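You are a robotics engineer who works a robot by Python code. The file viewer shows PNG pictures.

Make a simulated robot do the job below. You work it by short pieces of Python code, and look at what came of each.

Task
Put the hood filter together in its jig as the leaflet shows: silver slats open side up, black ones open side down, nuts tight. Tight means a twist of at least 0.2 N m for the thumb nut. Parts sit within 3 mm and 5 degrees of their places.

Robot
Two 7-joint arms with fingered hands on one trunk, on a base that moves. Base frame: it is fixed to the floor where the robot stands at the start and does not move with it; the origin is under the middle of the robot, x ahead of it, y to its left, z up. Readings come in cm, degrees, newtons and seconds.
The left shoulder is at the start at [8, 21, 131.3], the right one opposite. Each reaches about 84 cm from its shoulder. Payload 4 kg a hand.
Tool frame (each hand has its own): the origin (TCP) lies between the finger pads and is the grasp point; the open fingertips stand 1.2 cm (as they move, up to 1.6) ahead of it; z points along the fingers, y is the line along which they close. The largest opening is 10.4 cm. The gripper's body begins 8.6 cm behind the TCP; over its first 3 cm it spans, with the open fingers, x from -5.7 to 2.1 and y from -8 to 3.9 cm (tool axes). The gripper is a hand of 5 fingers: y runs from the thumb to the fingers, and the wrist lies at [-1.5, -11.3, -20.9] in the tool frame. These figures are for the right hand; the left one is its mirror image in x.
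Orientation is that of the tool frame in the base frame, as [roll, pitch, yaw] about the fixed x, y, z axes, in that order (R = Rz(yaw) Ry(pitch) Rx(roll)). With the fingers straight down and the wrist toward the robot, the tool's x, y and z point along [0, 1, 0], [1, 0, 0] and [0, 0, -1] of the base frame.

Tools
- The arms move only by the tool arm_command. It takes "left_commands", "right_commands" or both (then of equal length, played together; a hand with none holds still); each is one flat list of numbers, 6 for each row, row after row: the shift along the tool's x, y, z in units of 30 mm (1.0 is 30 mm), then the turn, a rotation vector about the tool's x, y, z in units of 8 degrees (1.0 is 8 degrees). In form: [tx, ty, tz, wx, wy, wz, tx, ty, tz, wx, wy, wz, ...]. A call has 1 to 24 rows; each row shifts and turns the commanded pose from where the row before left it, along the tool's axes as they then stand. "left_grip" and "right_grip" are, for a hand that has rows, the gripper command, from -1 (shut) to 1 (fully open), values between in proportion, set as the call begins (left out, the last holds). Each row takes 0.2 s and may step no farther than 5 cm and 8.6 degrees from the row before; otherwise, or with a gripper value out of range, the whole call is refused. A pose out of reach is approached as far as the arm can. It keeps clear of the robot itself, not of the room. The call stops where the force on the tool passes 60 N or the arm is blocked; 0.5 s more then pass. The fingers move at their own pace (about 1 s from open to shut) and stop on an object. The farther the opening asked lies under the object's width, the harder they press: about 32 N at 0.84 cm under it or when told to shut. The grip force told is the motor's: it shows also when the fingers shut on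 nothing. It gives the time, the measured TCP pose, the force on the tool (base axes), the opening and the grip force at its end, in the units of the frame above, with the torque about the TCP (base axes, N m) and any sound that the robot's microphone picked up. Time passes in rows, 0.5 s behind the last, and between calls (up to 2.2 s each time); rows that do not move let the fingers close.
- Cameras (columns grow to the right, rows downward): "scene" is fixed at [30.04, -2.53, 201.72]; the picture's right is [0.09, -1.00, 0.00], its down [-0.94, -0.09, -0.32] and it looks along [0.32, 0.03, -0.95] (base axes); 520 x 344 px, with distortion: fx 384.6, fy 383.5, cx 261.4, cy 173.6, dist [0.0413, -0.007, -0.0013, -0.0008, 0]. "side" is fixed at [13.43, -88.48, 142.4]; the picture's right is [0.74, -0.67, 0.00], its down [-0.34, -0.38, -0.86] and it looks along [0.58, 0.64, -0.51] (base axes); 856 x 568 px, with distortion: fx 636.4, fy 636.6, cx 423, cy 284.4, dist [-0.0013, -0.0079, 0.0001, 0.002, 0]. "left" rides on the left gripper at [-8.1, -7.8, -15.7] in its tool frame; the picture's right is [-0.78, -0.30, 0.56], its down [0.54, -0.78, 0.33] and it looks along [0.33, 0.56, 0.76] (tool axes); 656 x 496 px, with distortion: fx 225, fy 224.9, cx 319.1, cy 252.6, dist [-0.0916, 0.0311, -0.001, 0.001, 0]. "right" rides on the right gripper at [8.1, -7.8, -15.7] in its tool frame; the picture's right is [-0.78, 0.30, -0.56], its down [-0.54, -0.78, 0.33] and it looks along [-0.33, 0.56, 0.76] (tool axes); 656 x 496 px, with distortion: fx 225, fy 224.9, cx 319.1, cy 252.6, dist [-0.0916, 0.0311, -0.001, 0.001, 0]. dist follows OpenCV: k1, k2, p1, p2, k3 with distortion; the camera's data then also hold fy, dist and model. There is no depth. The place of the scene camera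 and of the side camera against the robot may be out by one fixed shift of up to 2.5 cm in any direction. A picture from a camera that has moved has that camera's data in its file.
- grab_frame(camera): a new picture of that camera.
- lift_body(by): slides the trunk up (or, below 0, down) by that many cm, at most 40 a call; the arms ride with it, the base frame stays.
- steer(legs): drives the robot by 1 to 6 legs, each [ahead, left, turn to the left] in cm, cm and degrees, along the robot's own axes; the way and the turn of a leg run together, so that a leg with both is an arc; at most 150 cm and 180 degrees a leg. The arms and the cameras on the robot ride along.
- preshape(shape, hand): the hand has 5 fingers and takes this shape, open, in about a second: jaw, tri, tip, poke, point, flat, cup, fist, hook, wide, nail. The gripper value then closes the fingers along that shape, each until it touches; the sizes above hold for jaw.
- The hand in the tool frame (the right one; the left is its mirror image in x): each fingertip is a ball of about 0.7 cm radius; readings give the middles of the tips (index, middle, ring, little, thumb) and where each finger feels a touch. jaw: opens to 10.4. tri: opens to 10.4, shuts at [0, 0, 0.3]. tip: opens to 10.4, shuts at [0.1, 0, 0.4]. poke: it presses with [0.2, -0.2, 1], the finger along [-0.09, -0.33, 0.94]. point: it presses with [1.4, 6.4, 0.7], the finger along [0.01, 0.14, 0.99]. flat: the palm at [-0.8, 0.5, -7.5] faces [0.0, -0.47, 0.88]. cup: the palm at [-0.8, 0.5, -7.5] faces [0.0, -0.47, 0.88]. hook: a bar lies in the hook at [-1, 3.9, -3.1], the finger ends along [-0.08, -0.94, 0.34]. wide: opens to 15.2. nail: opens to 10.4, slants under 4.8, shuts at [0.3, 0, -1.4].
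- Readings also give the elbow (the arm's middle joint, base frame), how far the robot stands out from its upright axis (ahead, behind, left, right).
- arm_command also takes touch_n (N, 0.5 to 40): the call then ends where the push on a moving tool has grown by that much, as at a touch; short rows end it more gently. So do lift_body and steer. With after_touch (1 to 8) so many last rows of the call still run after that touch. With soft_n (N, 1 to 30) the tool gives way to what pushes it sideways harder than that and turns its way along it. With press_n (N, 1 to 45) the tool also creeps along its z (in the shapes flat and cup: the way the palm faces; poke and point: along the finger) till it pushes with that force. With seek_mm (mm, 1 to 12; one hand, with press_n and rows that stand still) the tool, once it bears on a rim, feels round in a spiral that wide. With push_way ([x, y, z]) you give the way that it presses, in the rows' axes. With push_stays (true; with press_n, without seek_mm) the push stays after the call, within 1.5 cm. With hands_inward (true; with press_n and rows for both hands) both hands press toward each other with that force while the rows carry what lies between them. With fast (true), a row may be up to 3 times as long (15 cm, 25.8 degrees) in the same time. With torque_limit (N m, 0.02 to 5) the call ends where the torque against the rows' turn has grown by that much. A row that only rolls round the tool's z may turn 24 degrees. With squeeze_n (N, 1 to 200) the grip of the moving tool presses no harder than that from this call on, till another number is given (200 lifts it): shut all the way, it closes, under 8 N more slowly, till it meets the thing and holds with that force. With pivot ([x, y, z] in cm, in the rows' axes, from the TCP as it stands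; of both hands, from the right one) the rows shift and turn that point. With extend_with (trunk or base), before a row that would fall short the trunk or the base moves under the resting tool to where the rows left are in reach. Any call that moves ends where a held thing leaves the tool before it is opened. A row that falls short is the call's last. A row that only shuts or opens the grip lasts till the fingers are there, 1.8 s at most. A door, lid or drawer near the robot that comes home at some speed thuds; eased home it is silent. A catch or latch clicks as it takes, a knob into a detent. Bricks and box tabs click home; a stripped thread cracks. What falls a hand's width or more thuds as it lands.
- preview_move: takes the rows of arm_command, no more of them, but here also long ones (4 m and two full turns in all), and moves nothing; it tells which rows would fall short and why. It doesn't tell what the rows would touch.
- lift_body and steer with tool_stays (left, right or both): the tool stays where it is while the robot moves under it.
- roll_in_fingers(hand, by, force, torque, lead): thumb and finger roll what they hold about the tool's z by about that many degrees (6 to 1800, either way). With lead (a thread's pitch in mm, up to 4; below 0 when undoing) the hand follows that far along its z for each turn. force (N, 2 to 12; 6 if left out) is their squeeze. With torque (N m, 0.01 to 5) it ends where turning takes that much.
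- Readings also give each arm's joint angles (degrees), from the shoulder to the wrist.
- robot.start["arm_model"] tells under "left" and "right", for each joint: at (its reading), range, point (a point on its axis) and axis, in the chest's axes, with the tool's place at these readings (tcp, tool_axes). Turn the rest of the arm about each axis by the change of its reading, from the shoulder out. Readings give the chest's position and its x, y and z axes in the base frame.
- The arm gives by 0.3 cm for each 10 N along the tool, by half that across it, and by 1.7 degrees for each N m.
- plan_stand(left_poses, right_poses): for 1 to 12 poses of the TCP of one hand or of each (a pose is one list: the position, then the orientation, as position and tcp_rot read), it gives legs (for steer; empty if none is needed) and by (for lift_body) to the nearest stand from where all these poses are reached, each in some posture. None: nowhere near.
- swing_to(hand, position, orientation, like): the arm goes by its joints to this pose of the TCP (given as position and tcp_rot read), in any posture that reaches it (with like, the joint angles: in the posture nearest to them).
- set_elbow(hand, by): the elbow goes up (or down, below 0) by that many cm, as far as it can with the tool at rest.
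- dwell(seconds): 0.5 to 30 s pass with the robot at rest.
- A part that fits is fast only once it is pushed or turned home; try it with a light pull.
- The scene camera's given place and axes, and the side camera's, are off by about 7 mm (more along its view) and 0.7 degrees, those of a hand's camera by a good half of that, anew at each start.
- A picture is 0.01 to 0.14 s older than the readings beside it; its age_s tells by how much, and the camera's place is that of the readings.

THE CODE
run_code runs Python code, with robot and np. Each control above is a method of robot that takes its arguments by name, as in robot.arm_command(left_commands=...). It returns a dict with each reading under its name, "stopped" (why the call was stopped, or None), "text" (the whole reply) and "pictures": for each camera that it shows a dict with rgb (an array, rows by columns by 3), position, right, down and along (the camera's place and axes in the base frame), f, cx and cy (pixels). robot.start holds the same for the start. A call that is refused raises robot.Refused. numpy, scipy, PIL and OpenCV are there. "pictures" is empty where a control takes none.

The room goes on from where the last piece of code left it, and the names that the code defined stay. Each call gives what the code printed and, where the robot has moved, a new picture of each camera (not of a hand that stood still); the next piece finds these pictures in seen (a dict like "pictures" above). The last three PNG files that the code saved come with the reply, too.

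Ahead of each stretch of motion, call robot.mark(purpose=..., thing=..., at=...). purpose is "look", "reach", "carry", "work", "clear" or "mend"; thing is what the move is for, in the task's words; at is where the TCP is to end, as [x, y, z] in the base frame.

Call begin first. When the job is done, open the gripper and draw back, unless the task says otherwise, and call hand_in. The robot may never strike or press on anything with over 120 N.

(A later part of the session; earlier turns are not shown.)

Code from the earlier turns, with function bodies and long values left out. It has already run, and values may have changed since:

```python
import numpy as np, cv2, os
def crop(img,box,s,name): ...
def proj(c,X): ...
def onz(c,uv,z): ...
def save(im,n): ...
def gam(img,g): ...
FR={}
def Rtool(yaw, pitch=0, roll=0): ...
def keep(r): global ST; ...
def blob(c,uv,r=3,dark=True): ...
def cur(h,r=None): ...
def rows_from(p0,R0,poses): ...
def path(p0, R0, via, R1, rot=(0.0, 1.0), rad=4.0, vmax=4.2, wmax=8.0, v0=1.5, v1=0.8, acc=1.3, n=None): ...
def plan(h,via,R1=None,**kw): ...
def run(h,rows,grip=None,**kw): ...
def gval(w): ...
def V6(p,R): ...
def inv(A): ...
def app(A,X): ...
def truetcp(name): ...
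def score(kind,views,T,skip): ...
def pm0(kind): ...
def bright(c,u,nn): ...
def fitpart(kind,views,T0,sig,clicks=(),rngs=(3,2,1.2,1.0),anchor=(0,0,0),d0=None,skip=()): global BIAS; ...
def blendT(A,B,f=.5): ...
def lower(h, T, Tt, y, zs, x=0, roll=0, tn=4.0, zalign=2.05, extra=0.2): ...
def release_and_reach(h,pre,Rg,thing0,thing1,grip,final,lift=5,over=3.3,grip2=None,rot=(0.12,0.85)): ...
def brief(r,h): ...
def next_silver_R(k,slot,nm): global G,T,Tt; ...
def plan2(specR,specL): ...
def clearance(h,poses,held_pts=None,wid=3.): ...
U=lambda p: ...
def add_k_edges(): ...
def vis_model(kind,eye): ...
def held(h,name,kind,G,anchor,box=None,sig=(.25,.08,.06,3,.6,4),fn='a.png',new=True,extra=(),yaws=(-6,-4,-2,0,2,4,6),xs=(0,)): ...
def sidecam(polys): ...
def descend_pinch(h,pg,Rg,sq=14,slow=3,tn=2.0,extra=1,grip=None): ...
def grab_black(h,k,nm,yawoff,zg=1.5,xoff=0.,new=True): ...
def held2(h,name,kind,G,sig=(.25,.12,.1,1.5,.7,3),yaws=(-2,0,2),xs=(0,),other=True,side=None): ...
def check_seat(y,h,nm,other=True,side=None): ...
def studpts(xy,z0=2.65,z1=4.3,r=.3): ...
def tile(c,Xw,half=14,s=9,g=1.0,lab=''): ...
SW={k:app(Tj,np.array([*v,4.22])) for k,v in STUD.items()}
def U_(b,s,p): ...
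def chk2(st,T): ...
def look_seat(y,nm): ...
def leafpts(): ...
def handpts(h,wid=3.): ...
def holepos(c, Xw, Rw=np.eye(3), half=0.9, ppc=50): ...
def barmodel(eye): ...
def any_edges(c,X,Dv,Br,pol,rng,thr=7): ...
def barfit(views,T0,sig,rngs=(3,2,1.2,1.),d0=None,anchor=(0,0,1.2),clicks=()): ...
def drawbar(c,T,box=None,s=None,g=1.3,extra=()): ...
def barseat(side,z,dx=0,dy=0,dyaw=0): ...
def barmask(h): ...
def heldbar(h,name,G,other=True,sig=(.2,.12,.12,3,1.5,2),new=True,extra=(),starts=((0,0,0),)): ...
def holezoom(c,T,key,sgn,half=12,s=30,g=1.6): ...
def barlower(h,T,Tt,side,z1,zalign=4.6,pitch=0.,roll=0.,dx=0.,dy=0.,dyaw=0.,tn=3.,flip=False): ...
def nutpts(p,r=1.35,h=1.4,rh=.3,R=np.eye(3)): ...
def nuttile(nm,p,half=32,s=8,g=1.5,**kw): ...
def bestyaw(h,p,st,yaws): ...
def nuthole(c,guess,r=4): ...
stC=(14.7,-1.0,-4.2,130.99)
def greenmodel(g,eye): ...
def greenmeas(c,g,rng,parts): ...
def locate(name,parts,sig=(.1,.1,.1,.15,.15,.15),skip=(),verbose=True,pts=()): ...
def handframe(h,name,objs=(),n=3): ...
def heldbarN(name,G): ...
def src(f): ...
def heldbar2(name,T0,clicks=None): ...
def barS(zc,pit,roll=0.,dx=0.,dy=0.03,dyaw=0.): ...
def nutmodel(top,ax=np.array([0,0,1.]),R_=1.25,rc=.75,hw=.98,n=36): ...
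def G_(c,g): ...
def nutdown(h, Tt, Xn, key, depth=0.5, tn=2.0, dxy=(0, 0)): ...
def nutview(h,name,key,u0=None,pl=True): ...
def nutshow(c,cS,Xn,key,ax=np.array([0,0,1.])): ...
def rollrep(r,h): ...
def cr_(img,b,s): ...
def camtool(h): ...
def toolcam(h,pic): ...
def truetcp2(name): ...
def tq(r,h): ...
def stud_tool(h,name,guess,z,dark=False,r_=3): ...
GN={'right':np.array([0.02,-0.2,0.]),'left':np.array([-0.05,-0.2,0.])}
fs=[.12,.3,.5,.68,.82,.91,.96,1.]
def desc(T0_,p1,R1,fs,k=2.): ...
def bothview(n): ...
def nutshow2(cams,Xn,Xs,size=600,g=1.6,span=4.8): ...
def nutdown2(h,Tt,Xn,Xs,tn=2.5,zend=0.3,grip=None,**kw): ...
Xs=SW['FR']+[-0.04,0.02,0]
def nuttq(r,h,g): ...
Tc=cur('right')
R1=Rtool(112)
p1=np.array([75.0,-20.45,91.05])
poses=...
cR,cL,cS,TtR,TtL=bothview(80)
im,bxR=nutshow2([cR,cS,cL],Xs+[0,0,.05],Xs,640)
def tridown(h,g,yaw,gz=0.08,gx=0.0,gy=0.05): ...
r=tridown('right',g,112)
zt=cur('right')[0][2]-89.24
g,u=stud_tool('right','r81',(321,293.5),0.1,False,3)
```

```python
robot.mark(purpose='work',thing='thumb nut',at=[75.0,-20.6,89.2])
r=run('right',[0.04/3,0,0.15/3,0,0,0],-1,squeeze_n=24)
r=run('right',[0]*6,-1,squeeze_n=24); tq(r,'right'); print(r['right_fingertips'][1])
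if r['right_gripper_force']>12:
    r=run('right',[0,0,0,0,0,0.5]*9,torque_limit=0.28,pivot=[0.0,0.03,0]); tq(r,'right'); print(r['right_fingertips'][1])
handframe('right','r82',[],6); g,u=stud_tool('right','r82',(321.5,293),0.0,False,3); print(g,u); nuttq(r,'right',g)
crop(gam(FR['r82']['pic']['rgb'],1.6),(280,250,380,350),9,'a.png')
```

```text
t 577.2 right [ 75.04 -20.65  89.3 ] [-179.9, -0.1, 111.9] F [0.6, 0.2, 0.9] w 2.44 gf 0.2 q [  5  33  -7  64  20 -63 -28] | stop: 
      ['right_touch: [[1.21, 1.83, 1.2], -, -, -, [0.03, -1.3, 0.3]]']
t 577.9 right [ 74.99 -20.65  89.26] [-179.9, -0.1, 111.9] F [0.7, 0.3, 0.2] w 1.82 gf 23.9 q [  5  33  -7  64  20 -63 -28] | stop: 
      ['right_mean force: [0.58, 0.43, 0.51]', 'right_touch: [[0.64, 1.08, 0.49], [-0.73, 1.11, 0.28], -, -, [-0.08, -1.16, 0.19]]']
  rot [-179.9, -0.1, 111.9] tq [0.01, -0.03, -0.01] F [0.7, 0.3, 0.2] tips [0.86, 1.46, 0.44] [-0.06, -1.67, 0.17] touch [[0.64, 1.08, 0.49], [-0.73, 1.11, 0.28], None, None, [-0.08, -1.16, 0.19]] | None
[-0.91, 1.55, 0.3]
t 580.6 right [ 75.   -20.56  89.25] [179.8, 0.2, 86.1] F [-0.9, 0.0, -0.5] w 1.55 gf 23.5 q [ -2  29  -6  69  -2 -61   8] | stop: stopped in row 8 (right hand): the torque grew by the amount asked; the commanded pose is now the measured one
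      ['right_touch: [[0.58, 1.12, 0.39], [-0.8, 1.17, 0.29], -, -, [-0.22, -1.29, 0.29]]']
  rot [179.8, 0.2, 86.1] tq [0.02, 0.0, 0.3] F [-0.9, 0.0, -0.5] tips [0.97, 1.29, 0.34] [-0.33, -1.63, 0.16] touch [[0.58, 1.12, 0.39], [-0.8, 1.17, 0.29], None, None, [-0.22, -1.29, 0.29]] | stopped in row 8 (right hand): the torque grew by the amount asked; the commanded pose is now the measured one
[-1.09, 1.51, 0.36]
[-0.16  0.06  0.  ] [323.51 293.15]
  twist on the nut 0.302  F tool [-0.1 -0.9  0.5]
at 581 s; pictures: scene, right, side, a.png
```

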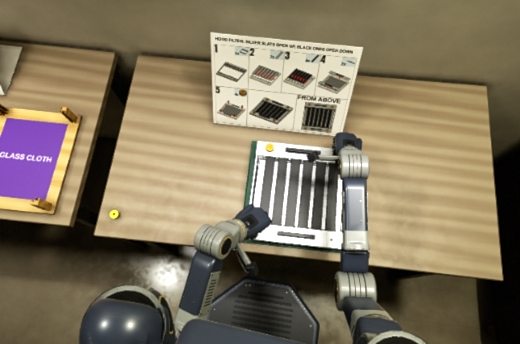

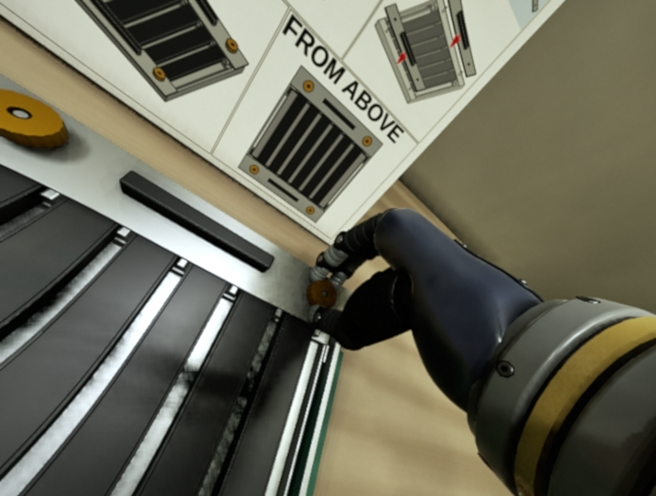

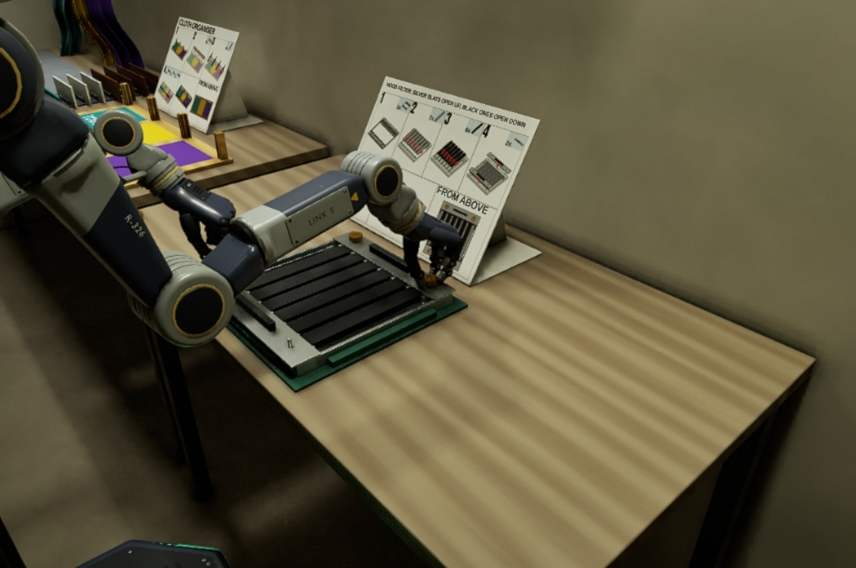

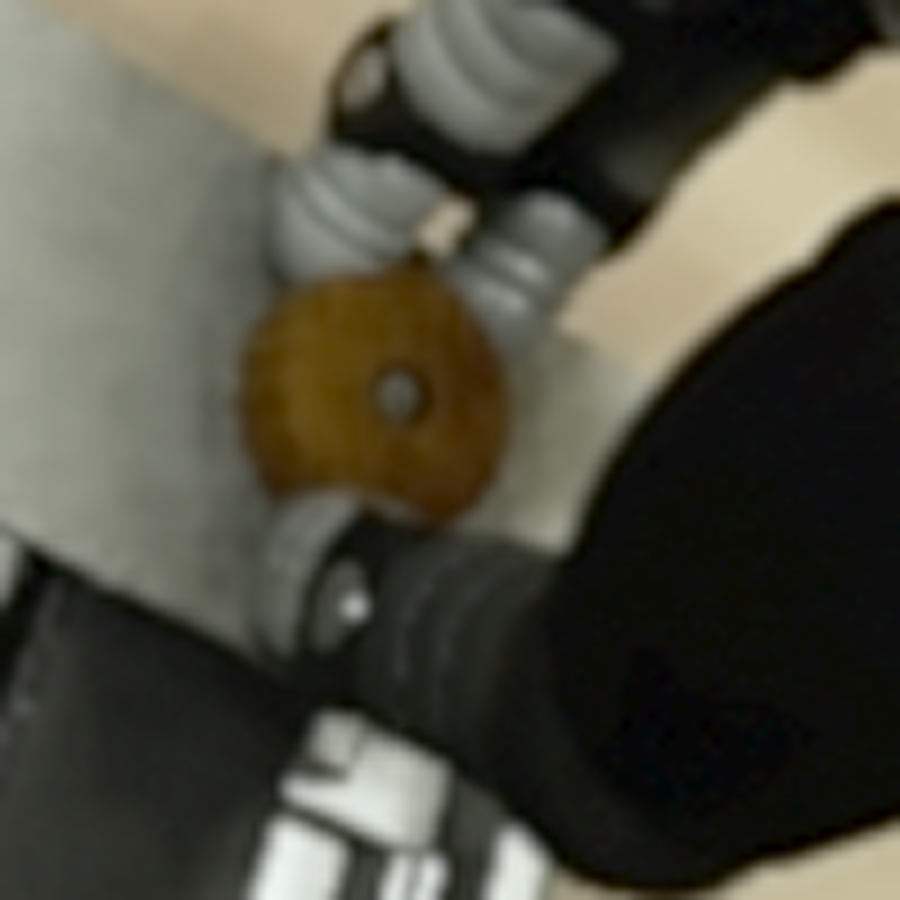

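```python
print('R NL',bestyaw('right',np.array([49.05,1.27,89.3]),stC,[105,120,135,150,165,180]))
print('R NR',bestyaw('right',np.array([48.59,-19.93,89.3]),stC,[75,90,105,120,135,150,165]))
print('R wait',bestyaw('right',np.array([56,-19,97.]),stC,[105,120,135,150,165]))
print('L NL',bestyaw('left',np.array([48.7,3.1,89.3]),stC,[30,45,60,75,90]))
cR,cL,cS,TtR,TtL=bothview(83); print(V6(*TtL),cur('left')[0])
uL=blob(cL,np.array([336.3,314.5]),4); Xd=onz(cL,uL,89.27); print(uL,Xd,Xd-SW['NL'])
im,bx=nutshow2([cL],Xd,SW['NL'],900,1.2,6); save(im,'a.png')
```

```text
R NL [(41, 105), (40, 120), (41, 135), (43, 150), (47, 165), (48, 180)]
R NR [(27, 75), (26, 90), (27, 105), (30, 120), (34, 135), (24, 150), (25, 165)]
R wait [(29, 105), (32, 120), (35, 135), (39, 150), (42, 165)]
L NL [(33, 30), (30, 45), (29, 60), (29, 75), (31, 90)]
locate r83 [-0.06 -0.    0.03  0.   -0.06 -0.04] n 30 0 med 0.23 None
locate l83 [-0.01  0.02  0.02 -0.09  0.06  0.03] n 47 46 med 0.15 0.07
[ 48.77   1.6   92.56 179.92  -0.14  44.74] [48.79  1.61 92.61]
[336.72 314.05] [48.34  2.81 89.27] [-0.74  1.54  0.06]
[((303, 270, 375, 342), 12)]
at 581 s; pictures: a.png
```

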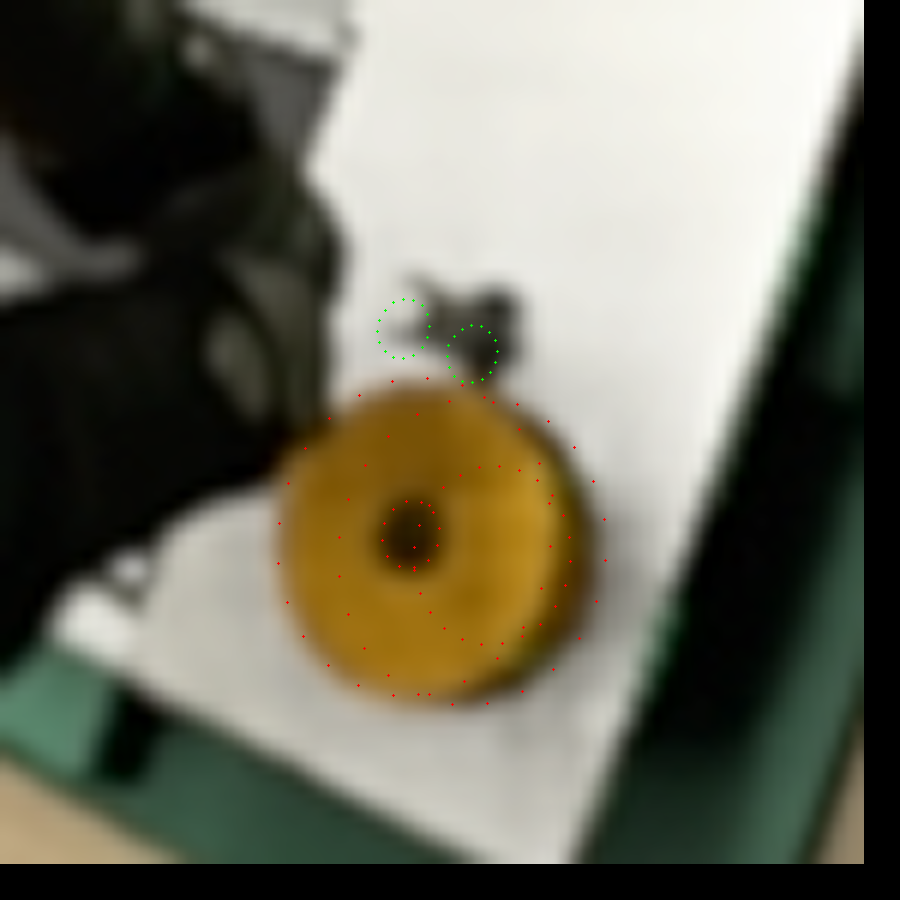

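```python
robot.mark(purpose='clear',thing='thumb nut',at=[75,-20.5,94.5])
r=run('right',[0]*6,gval(3.9))
p0,_=cur('right'); RR=Rtool(140); pR=np.array([59.5,-15.5,96.5])
posesR=path(*cur('right'),[p0+[0,0,5.5],pR],RR,rot=(.15,1),rad=3,v0=.8)
RL=Rtool(80); pL=Xd-RL@GN['left']+[0,0,2.0]
posesL=path(*TtL,[pL],RL,n=len(posesR),v0=.3,v1=.2,vmax=.6)
print(len(posesR),clearance('right',posesR))
robot.mark(purpose='mend',thing='thumb nut',at=pL.round(1).tolist())
r=keep(robot.arm_command(right_commands=rows_from(*cur('right'),posesR),left_commands=rows_from(*TtL,posesL),left_grip=gval(3.9))); brief(r,'right'); brief(r,'left'); print(pL,r['left_fingertips'])
cR,cL,cS,TtR,TtL=bothview(84); print(V6(*TtL))
uL=nuthole(cL,Xd,4); Xd2=onz(cL,uL,89.27); print(Xd2,app(inv(TtL),Xd2))
im,bx=nutshow2([cL,cR,cS],Xd2,SW['NL']+[0,-.15,0],640,1.3,6); save(im,'a.png')
```

```text
t 582.1 right [ 75.03 -20.57  89.28] [179.8, 0.1, 85.8] F [-0.5, 0.2, -0.7] w 3.98 gf 0.0 q [ -3  29  -5  69  -3 -61   9] | stop: 
      ['right_mean force: [-0.33, 0.65, -0.22]']
10 6.6
t 584.6 right [ 59.38 -15.39  96.59] [179.9, 0.4, 140.2] F [-0.8, -1.1, -0.9] w 3.98 gf 0.1 q [  7  17  -8 101  31 -93 -45] | stop: 
t 584.6 left [48.54  2.84 91.44] [179.6, 0.0, 79.8] F [0.3, -0.5, -0.8] w 3.56 gf 0.0 q [ 30 -30 -50 120 -27 -62   7] | stop: 
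[48.55  2.83 91.27] [[0.0, 2.68, 0.48], [0.92, -0.47, -4.71], [2.48, -0.66, -5.59], [3.47, -0.92, -6.27], [0.04, -2.71, 0.32]]
locate r84 [-0.03  0.02  0.05 -0.13  0.03 -0.06] n 105 91 med 0.2 0.29
locate l84 [ 0.02  0.01 -0.1  -0.1   0.12  0.06] n 80 55 med 0.21 0.16
[ 48.43   2.96  91.45 179.76   0.06  79.85]
[48.4   2.98 89.27] [ 0.01 -0.04  2.18]
[((303, 255, 377, 329), 8), ((122, 126, 188, 192), 9), ((197, 262, 241, 306), 14)]
at 585 s; pictures: scene, right, left, side, a.png
```

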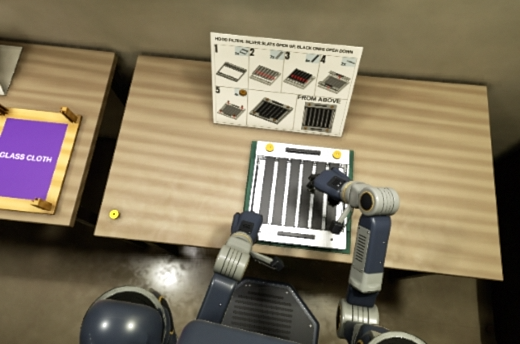

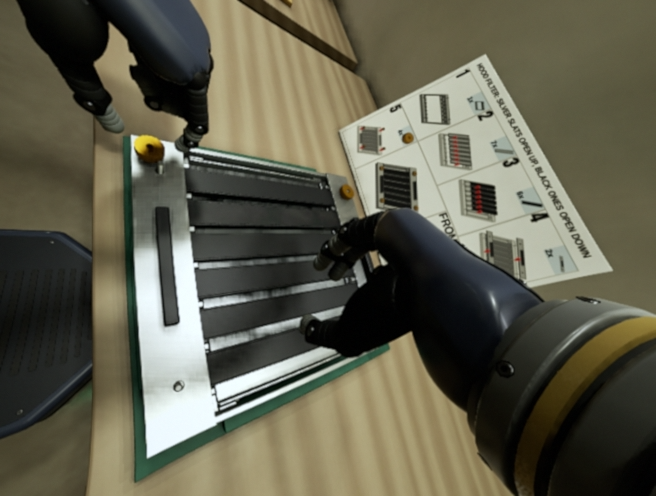

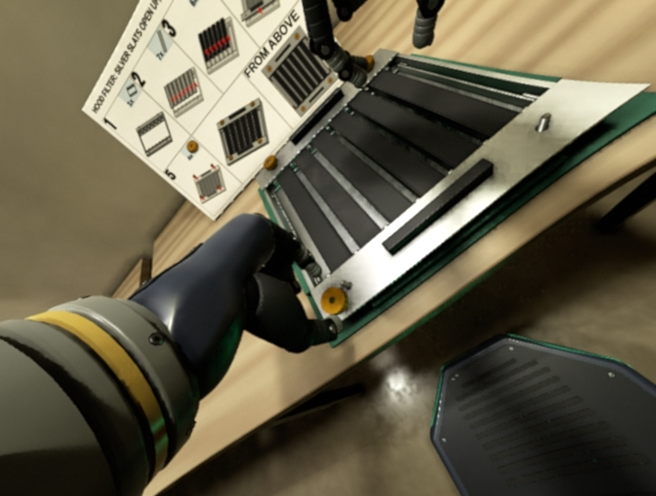

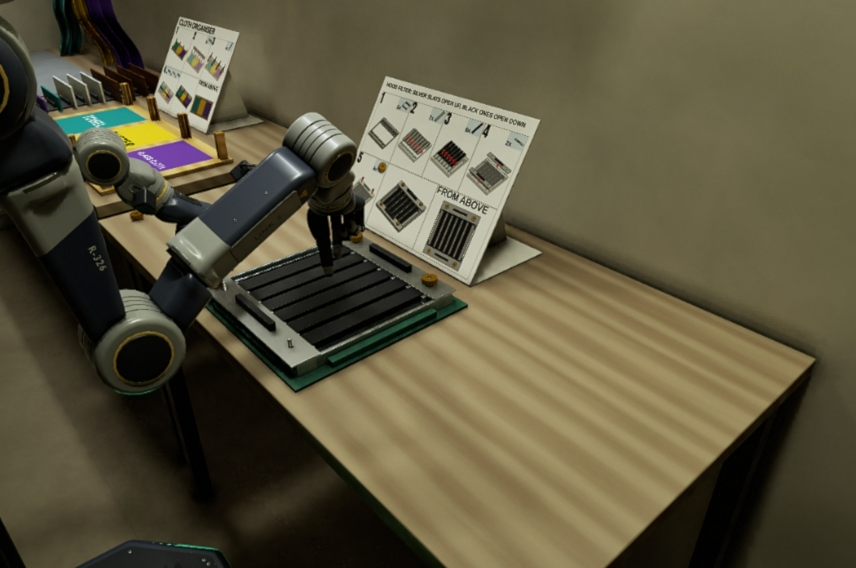

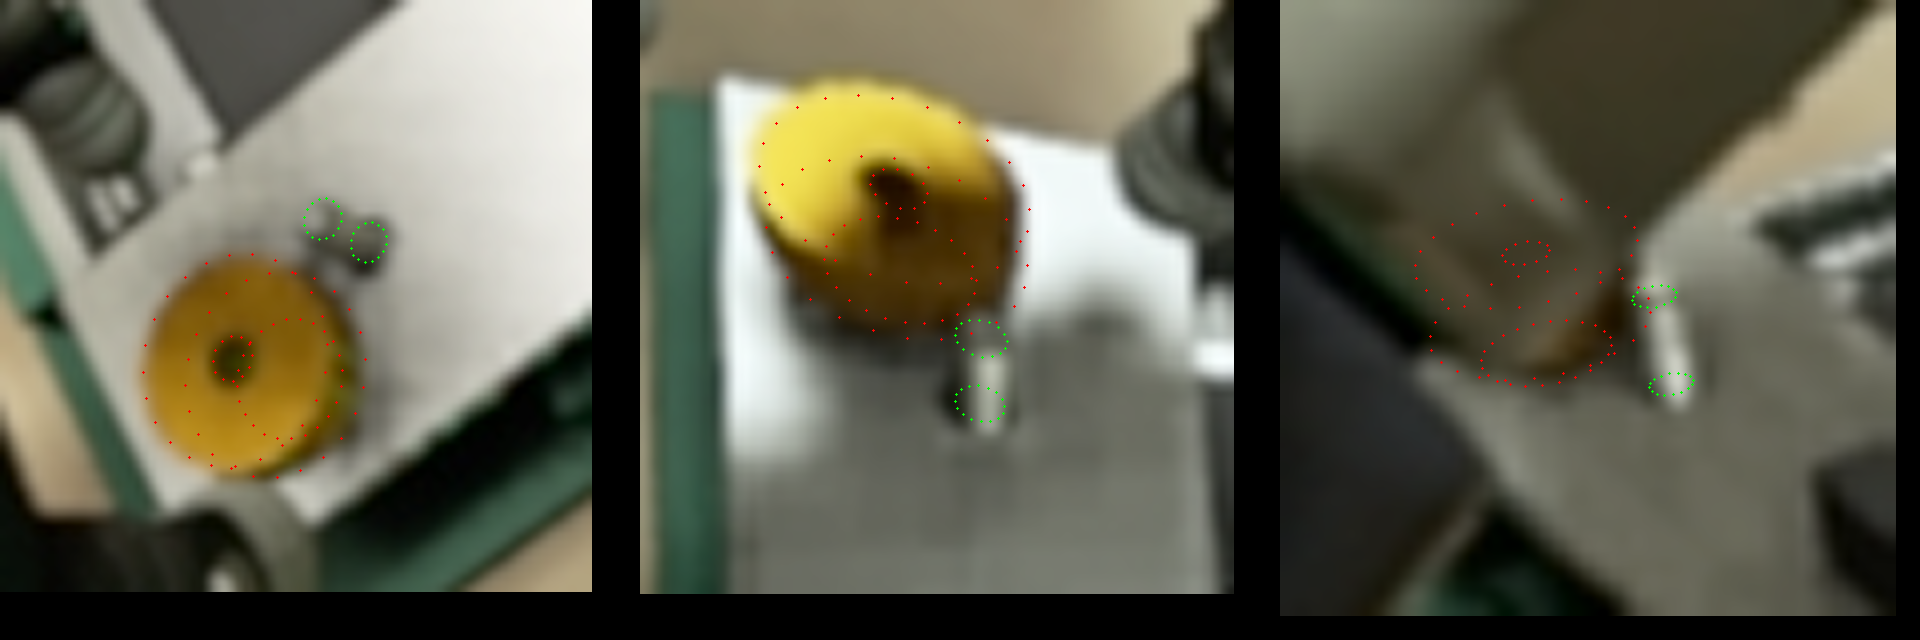

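```python
RL=Rtool(80); pL=Xd2-RL@np.array([0.0,-0.15,0.07])
robot.mark(purpose='mend',thing='thumb nut',at=pL.round(1).tolist())
r=run('left',rows_from(*TtL,desc(TtL,pL,RL,fs)),touch_n=3); print(pL)
handframe('left','l85',[],4); g,u=stud_tool('left','l85',(320,296),0.07,True,5); print(g,u)
if r['left_position'][2]<89.55 and abs(g[0])<0.3:
    r=run('left',[0]*6,-1,squeeze_n=9); print(r['left_fingertips'])
handframe('left','l86',[],6); g,u=stud_tool('left','l86',(320,296),0.07,True,5); print('in hand',g,u)
crop(gam(FR['l86']['pic']['rgb'],1.3),(270,250,380,350),8,'b.png')
```

```text
t 586.5 left [48.8   2.69 89.26] [180.0, 0.1, 80.3] F [-0.6, -1.2, 0.4] w 3.56 gf 0.1 q [ 30 -30 -48 117 -26 -59   8] | stop: 
      ['left_touch: [[-0.29, 2.92, 1.27], -, -, -, -]']
[48.55  2.95 89.34]
[ 0.04 -0.17  0.07] [319.49 296.59]
t 587.8 left [48.78  2.68 89.21] [-179.9, 0.1, 80.3] F [-0.3, 0.4, 0.5] w 2.12 gf 9.4 q [ 30 -30 -48 117 -26 -59   8] | stop: 
      ['left_mean force: [0.13, 0.19, 0.71]', 'left_touch: [[-0.11, 1.08, 0.37], -, -, -, [0.1, -1.41, 0.25]]']
[[0.02, 1.61, 0.41], [0.96, -0.36, -5.2], [2.56, -0.73, -5.98], [3.51, -0.82, -6.59], [-0.03, -1.92, 0.27]]
in hand [ 0.1  -0.08  0.07] [318.6  296.02]
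at 588 s; pictures: scene, left, side, b.png
```

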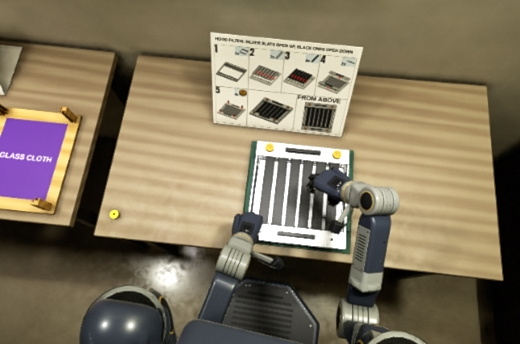

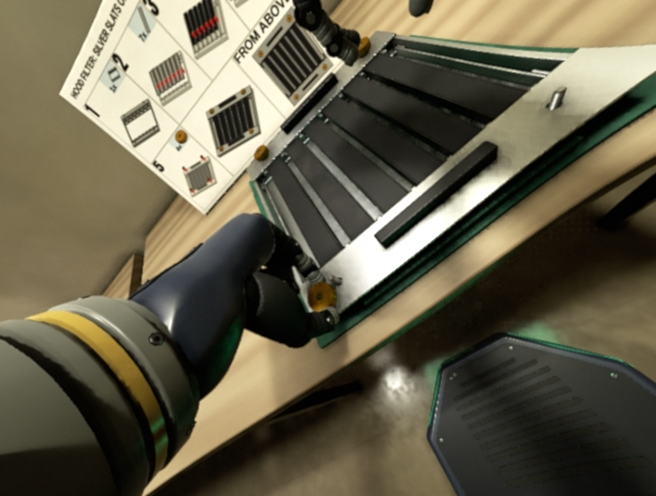

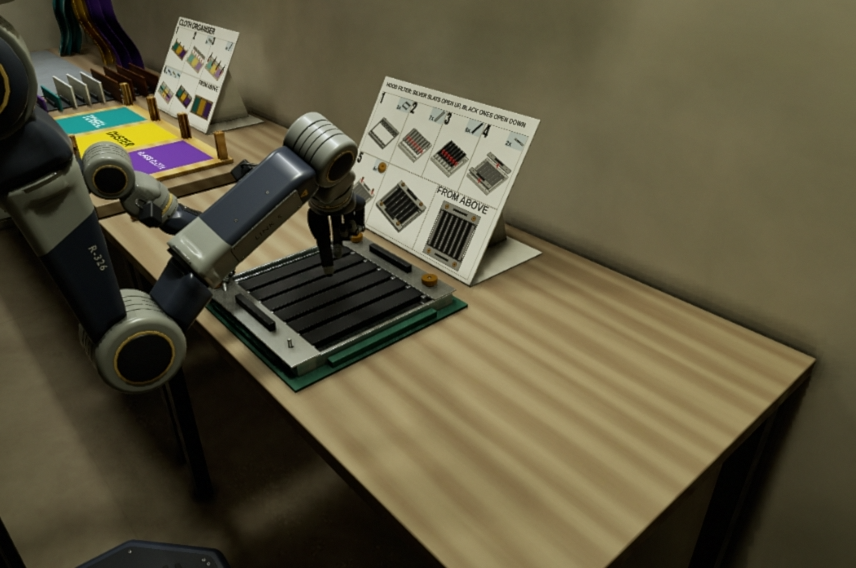

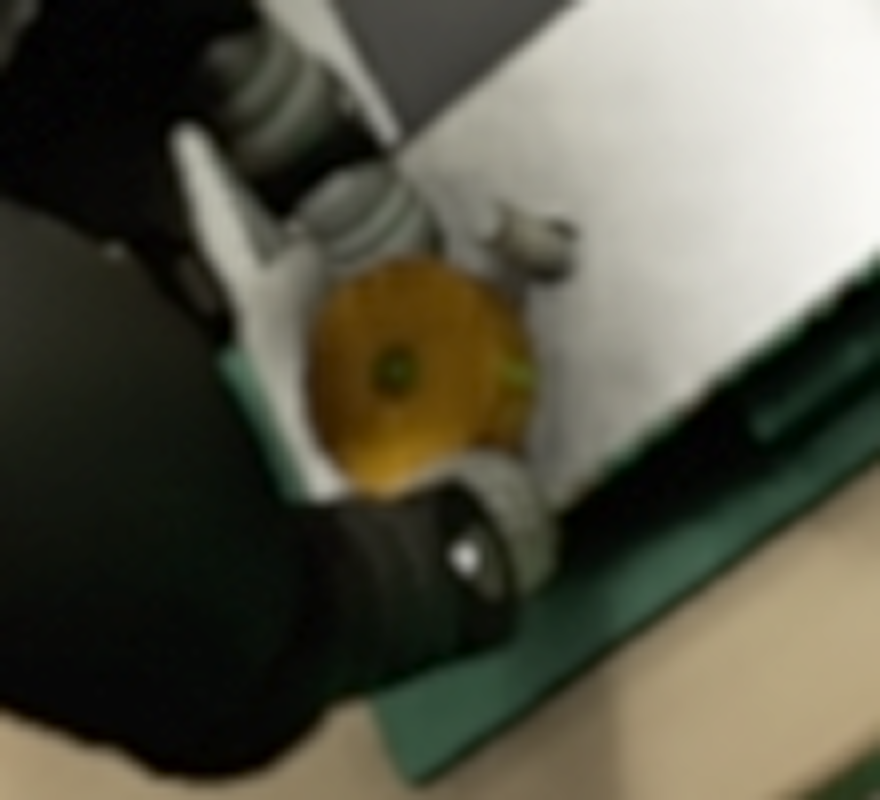

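```python
Tc=cur('left'); Xs=SW['NL']+[0.02,-0.13,0]
d=Xs-Xd2; d[2]=0; p1=Tc[0]+d+[0,0,2.25]
robot.mark(purpose='carry',thing='thumb nut',at=p1.round(1).tolist())
r=run('left',plan('left',[Tc[0]+[0,0,2.3],p1],Rtool(80),rad=.7,v0=.4,v1=.3,vmax=.8))
cR,cL,cS,TtR,TtL=bothview(87); print(V6(*TtL))
uL=blob(cL,np.array([318.6,296.]),5); Xg=app(TtL,onz(toolcam('left',FR['l87']['pic']),uL,0.03)); print(uL,Xg-Xs)
im,bx=nutshow2([cL,cR,cS],Xg,Xs,640,1.3,5); save(im,'a.png')
```

```text
t 589.4 left [49.38  0.87 91.41] [-179.8, 0.0, 79.9] F [-0.2, -0.1, -0.1] w 2.04 gf 8.9 q [ 32 -26 -57 117 -29 -66  12] | stop: 
      ['left_touch: [[-0.05, 1.08, 0.41], -, -, -, [0.13, -1.45, 0.26]]']
locate r87 [ 0.05  0.04  0.02 -0.06  0.04 -0.16] n 104 89 med 0.26 0.21
locate l87 [-0.03  0.09 -0.02 -0.23  0.01  0.04] n 71 55 med 0.19 0.1
[  49.16    1.07   91.46 -179.68   -0.06   79.78]
[318.86 295.9 ] [-0.04  0.01  2.22]
[((296, 266, 362, 332), 9), ((130, 131, 188, 189), 11), ((204, 261, 242, 299), 16)]
at 589 s; pictures: scene, left, side, a.png
```

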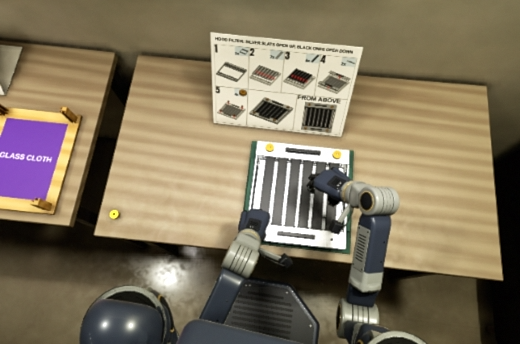

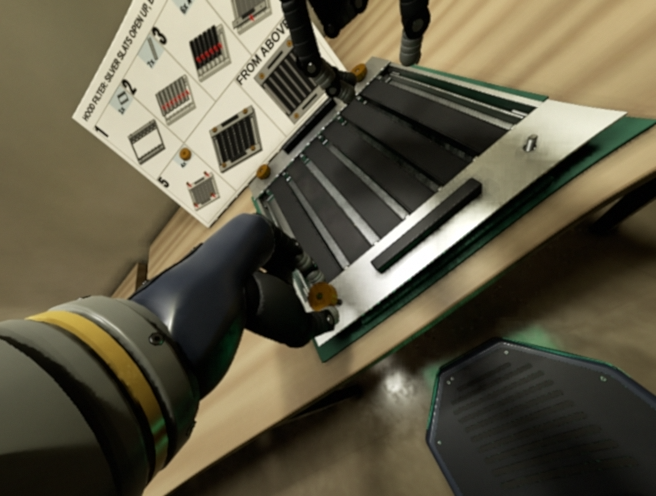

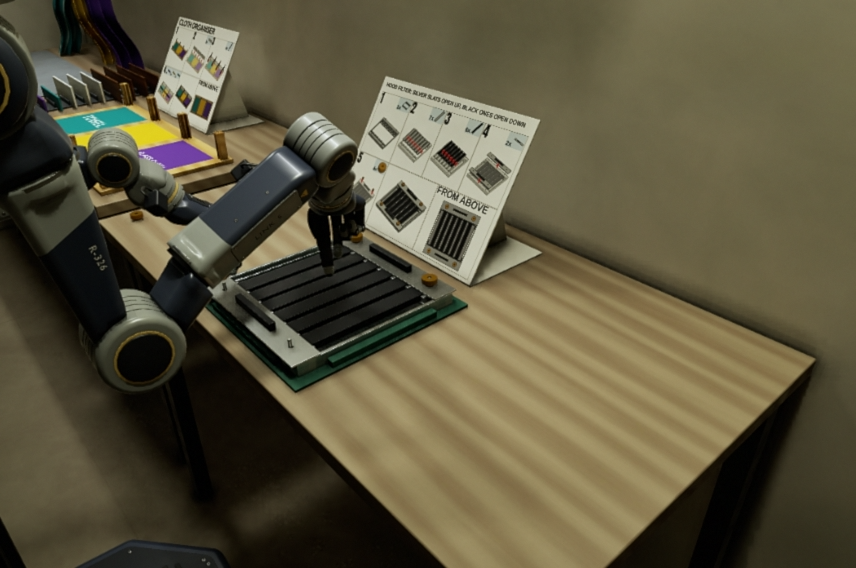

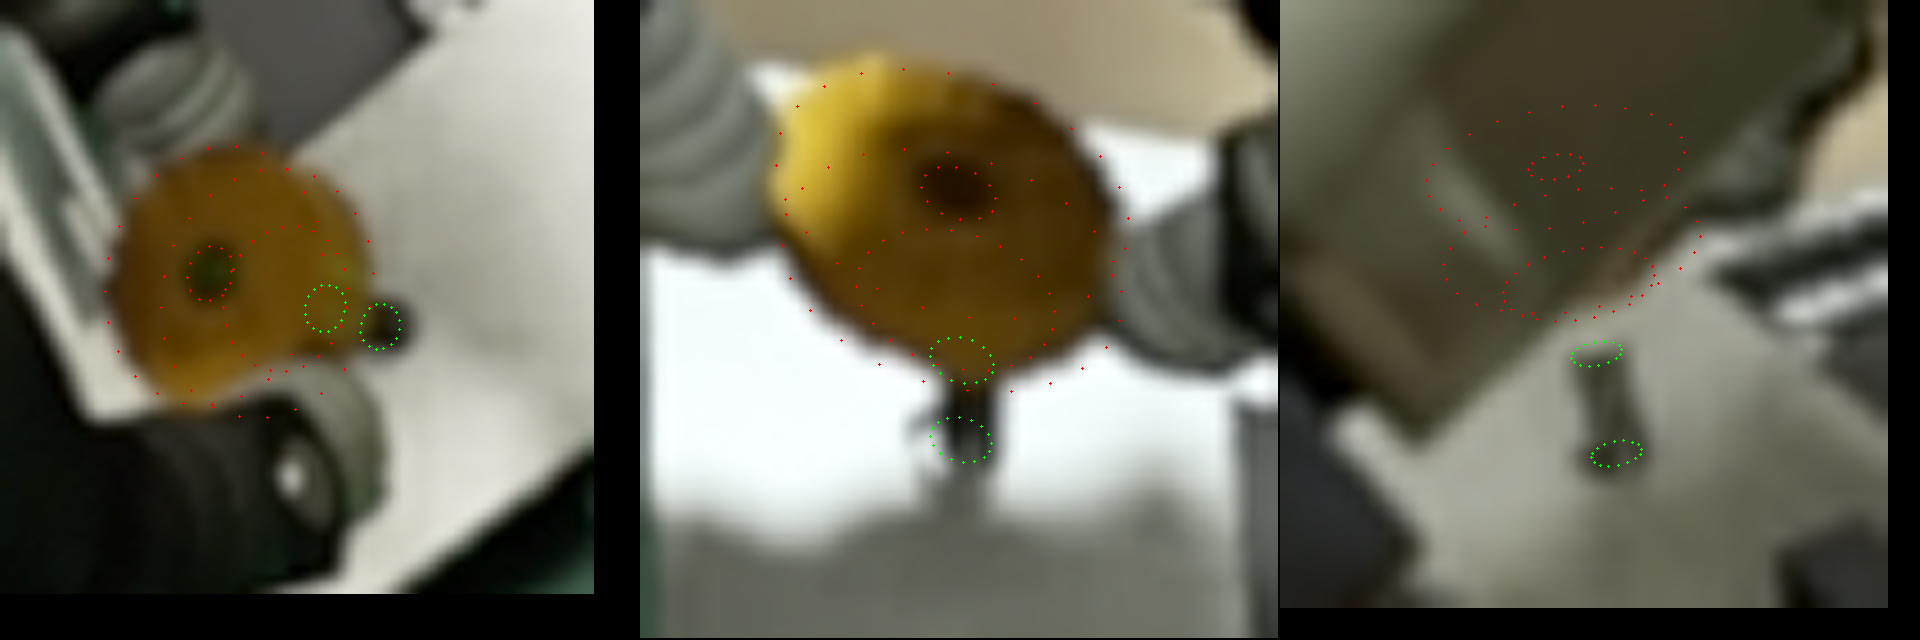

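```python
Gl=app(inv(TtL),Xg); Xs=Xs+[0.04,0,0]
r=nutdown2('left',TtL,Xg,Xs)
cR,cL,cS,TtR,TtL=bothview(88); Xg2=app(TtL,Gl); print(V6(*TtL),Xg2-Xs)
im,bx=nutshow2([cL,cR,cS],Xg2,Xs,640,1.3,5); save(im,'a.png')
```

```text
t 592.5 left [49.43  0.94 89.54] [179.8, -0.1, 79.8] F [-0.7, 1.8, -1.5] w 2.06 gf 8.4 q [ 31 -26 -54 115 -29 -61  12] | stop: stopped in row 12 (left hand): the force on the tool changed by as much as was asked; the commanded pose now l
      ['left_touch: [[0.03, 1.14, 0.36], -, -, -, [0.16, -1.39, 0.31]]']
moved [ 0.05  0.07 -1.87] rows 12
locate r88 [ 0.04  0.04  0.03 -0.06  0.04 -0.18] n 99 88 med 0.25 0.21
locate l88 [-0.05 -0.03  0.03 -0.16 -0.01  0.05] n 74 49 med 0.24 0.11
[ 49.37   1.12  89.65 179.88  -0.1   79.78] [0.13 0.05 0.42]
[((290, 264, 358, 332), 9), ((132, 138, 188, 194), 11), ((205, 265, 243, 303), 16)]
at 592 s; pictures: scene, left, side, a.png
```

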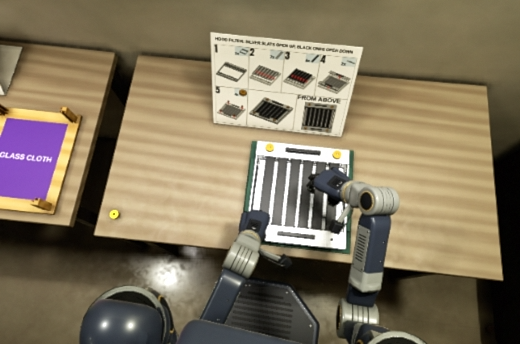

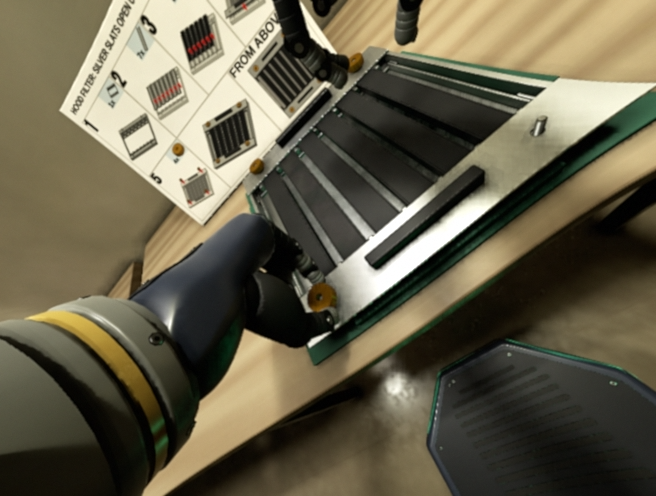

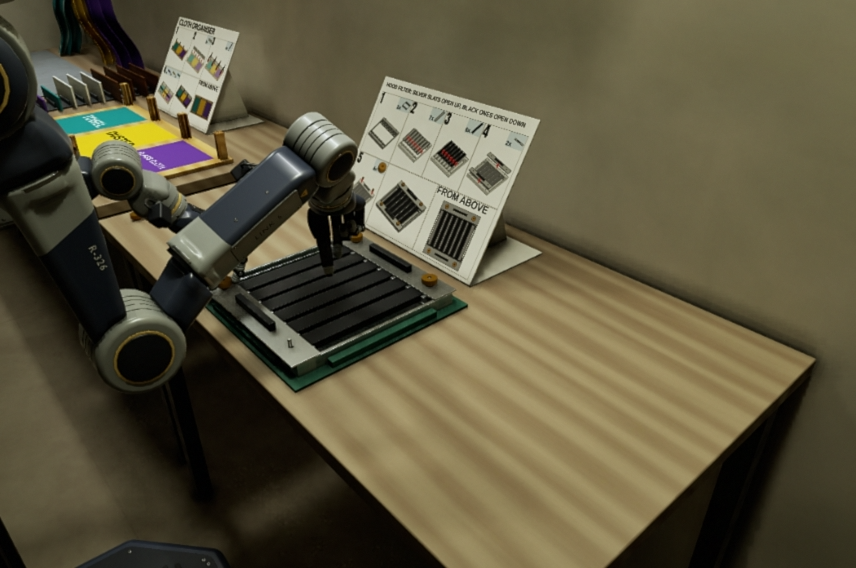

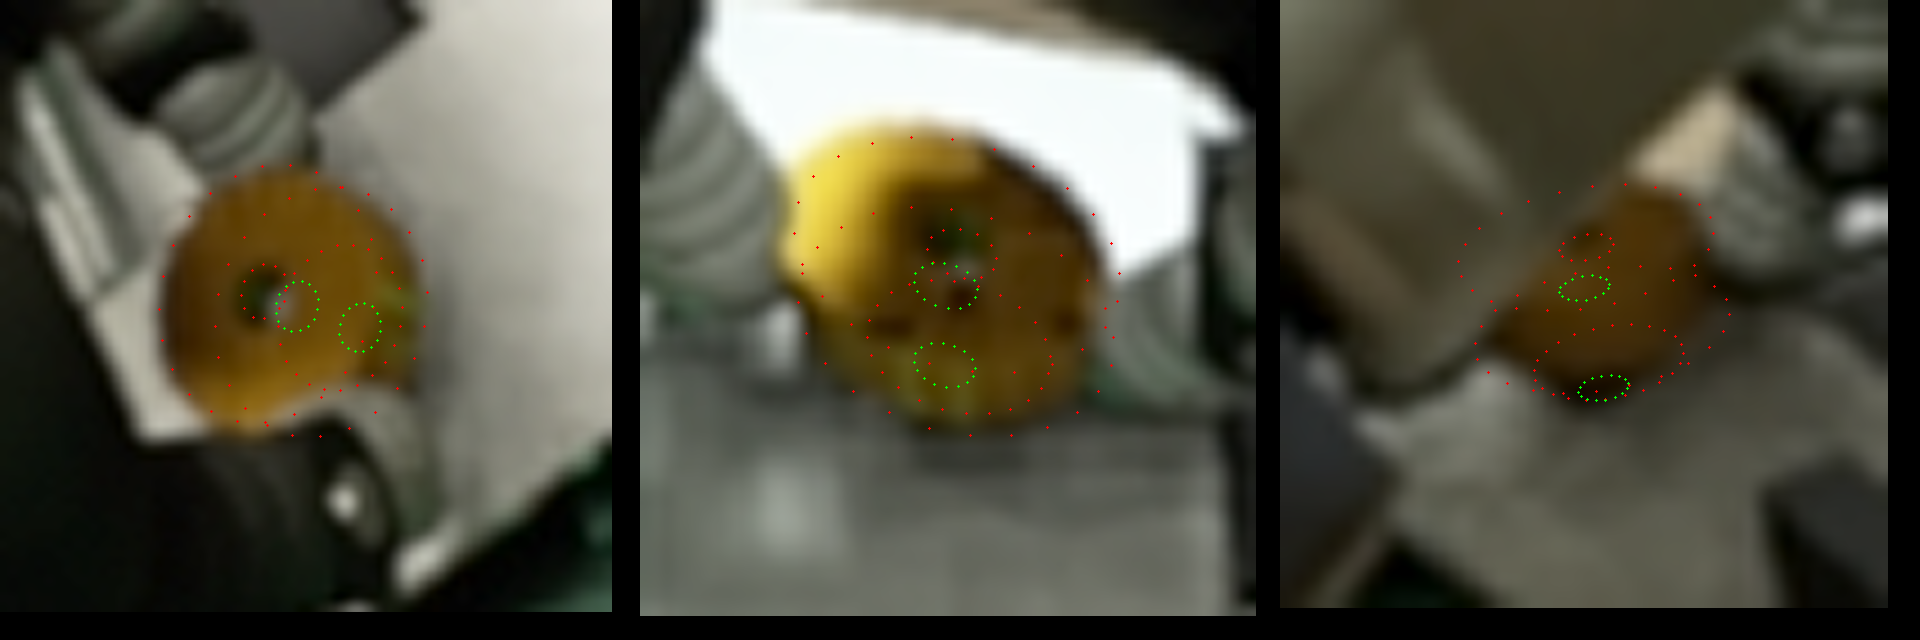

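```python
robot.mark(purpose='work',thing='thumb nut',at=[49.3,1.0,89.4])
r=keep(robot.roll_in_fingers(hand='left',by=720,force=6,torque=0.07,lead=0.6)); rollrep(r,'left'); print(r['stopped'], r.get('left_touch'), r.get('left_mean force'))
cR,cL,cS,TtR,TtL=bothview(89); print(V6(*TtL))
im,bx=nutshow2([cL,cR,cS],Xs+[0,0,.05],Xs,640,1.3,4); save(im,'a.png')
```

```text
['t: 634.3', 'fingers rolled: 719.0', 'strokes: 21'] [49.56, 0.92, 89.62] [179.7, -0.1, 79.7] [0.1, -1.0, 0.6] [0.0, 0.03, -0.01] 3.11
None None None
locate r89 [ 0.04  0.04  0.02 -0.06  0.04 -0.18] n 100 87 med 0.27 0.22
locate l89 [-0.04  0.02  0.03 -0.2  -0.01  0.1 ] n 73 49 med 0.22 0.2
[ 49.39   0.99  89.54 179.85  -0.24  79.84]
[((297, 273, 351, 327), 11), ((137, 145, 181, 189), 14), ((209, 271, 239, 301), 21)]
at 634 s; pictures: scene, left, side, a.png
```

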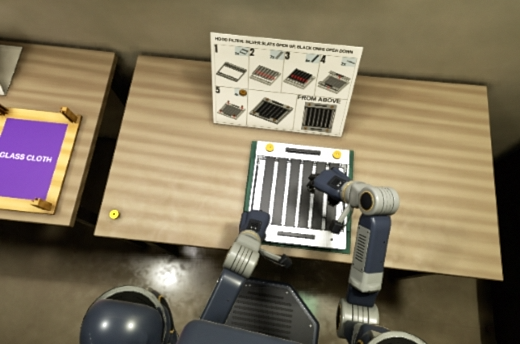

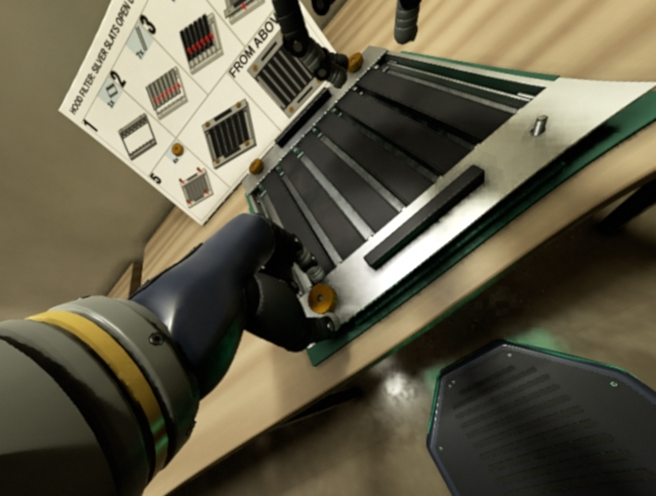

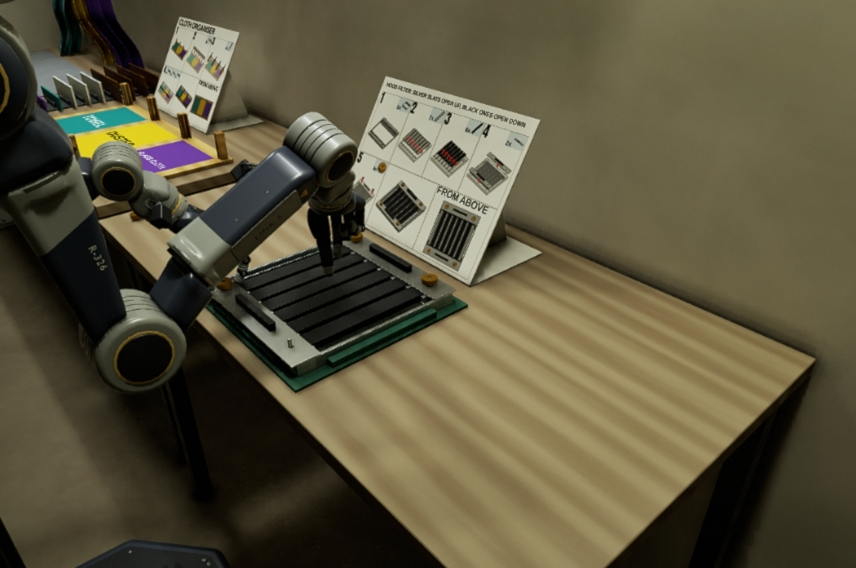

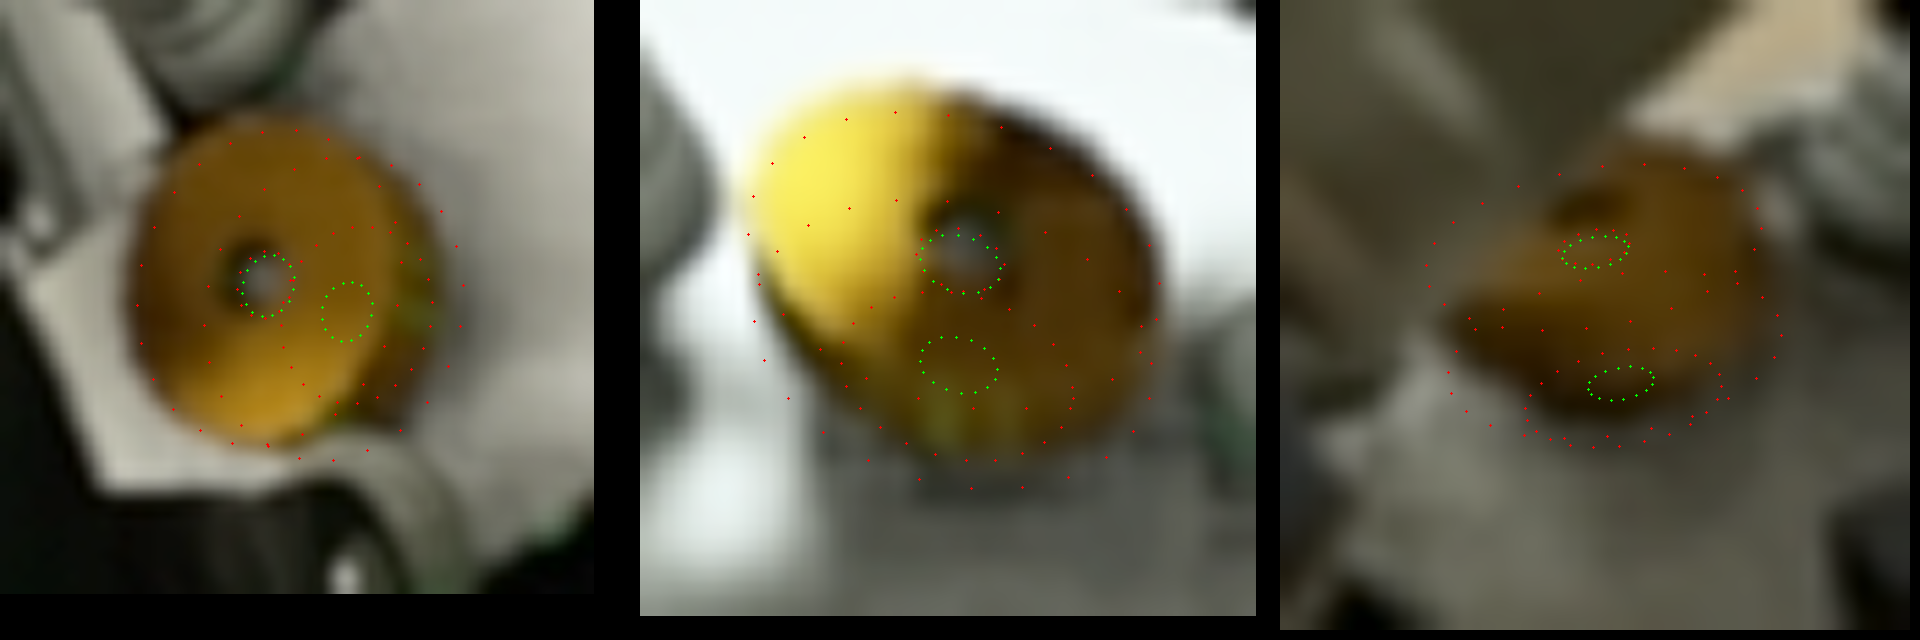

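```python
robot.mark(purpose='work',thing='thumb nut',at=[49.3,1.0,89.35])
r=keep(robot.roll_in_fingers(hand='left',by=720,force=6,torque=0.07,lead=0.8)); rollrep(r,'left'); print(r['stopped'], r.get('left_touch'), r.get('left_mean force'))
cR,cL,cS,TtR,TtL=bothview(90); print(V6(*TtL))
im,bx=nutshow2([cL,cR,cS],Xs+[0,0,.05],Xs,640,1.3,4); save(im,'a.png')
```

```text
['t: 657.1', 'fingers rolled: 368.0', 'strokes: 10', 'stopped: the twist at the wrist rose to the torque asked for'] [49.46, 0.87, 89.51] [179.8, -0.2, 79.8] [-0.5, 0.0, 0.2] [0.0, -0.01, 0.03] 2.5
the twist at the wrist rose to the torque asked for None [-0.6, 0.22, -0.05]
locate r90 [ 0.04  0.06  0.01 -0.06  0.05 -0.17] n 98 88 med 0.29 0.14
locate l90 [-0.05 -0.03  0.03 -0.19  0.03  0.01] n 73 51 med 0.16 0.11
[ 49.39   1.05  89.49 179.94  -0.12  79.79]
[((298, 272, 352, 326), 11), ((137, 145, 181, 189), 14), ((209, 271, 239, 301), 21)]
at 657 s; pictures: scene, left, side, a.png
```

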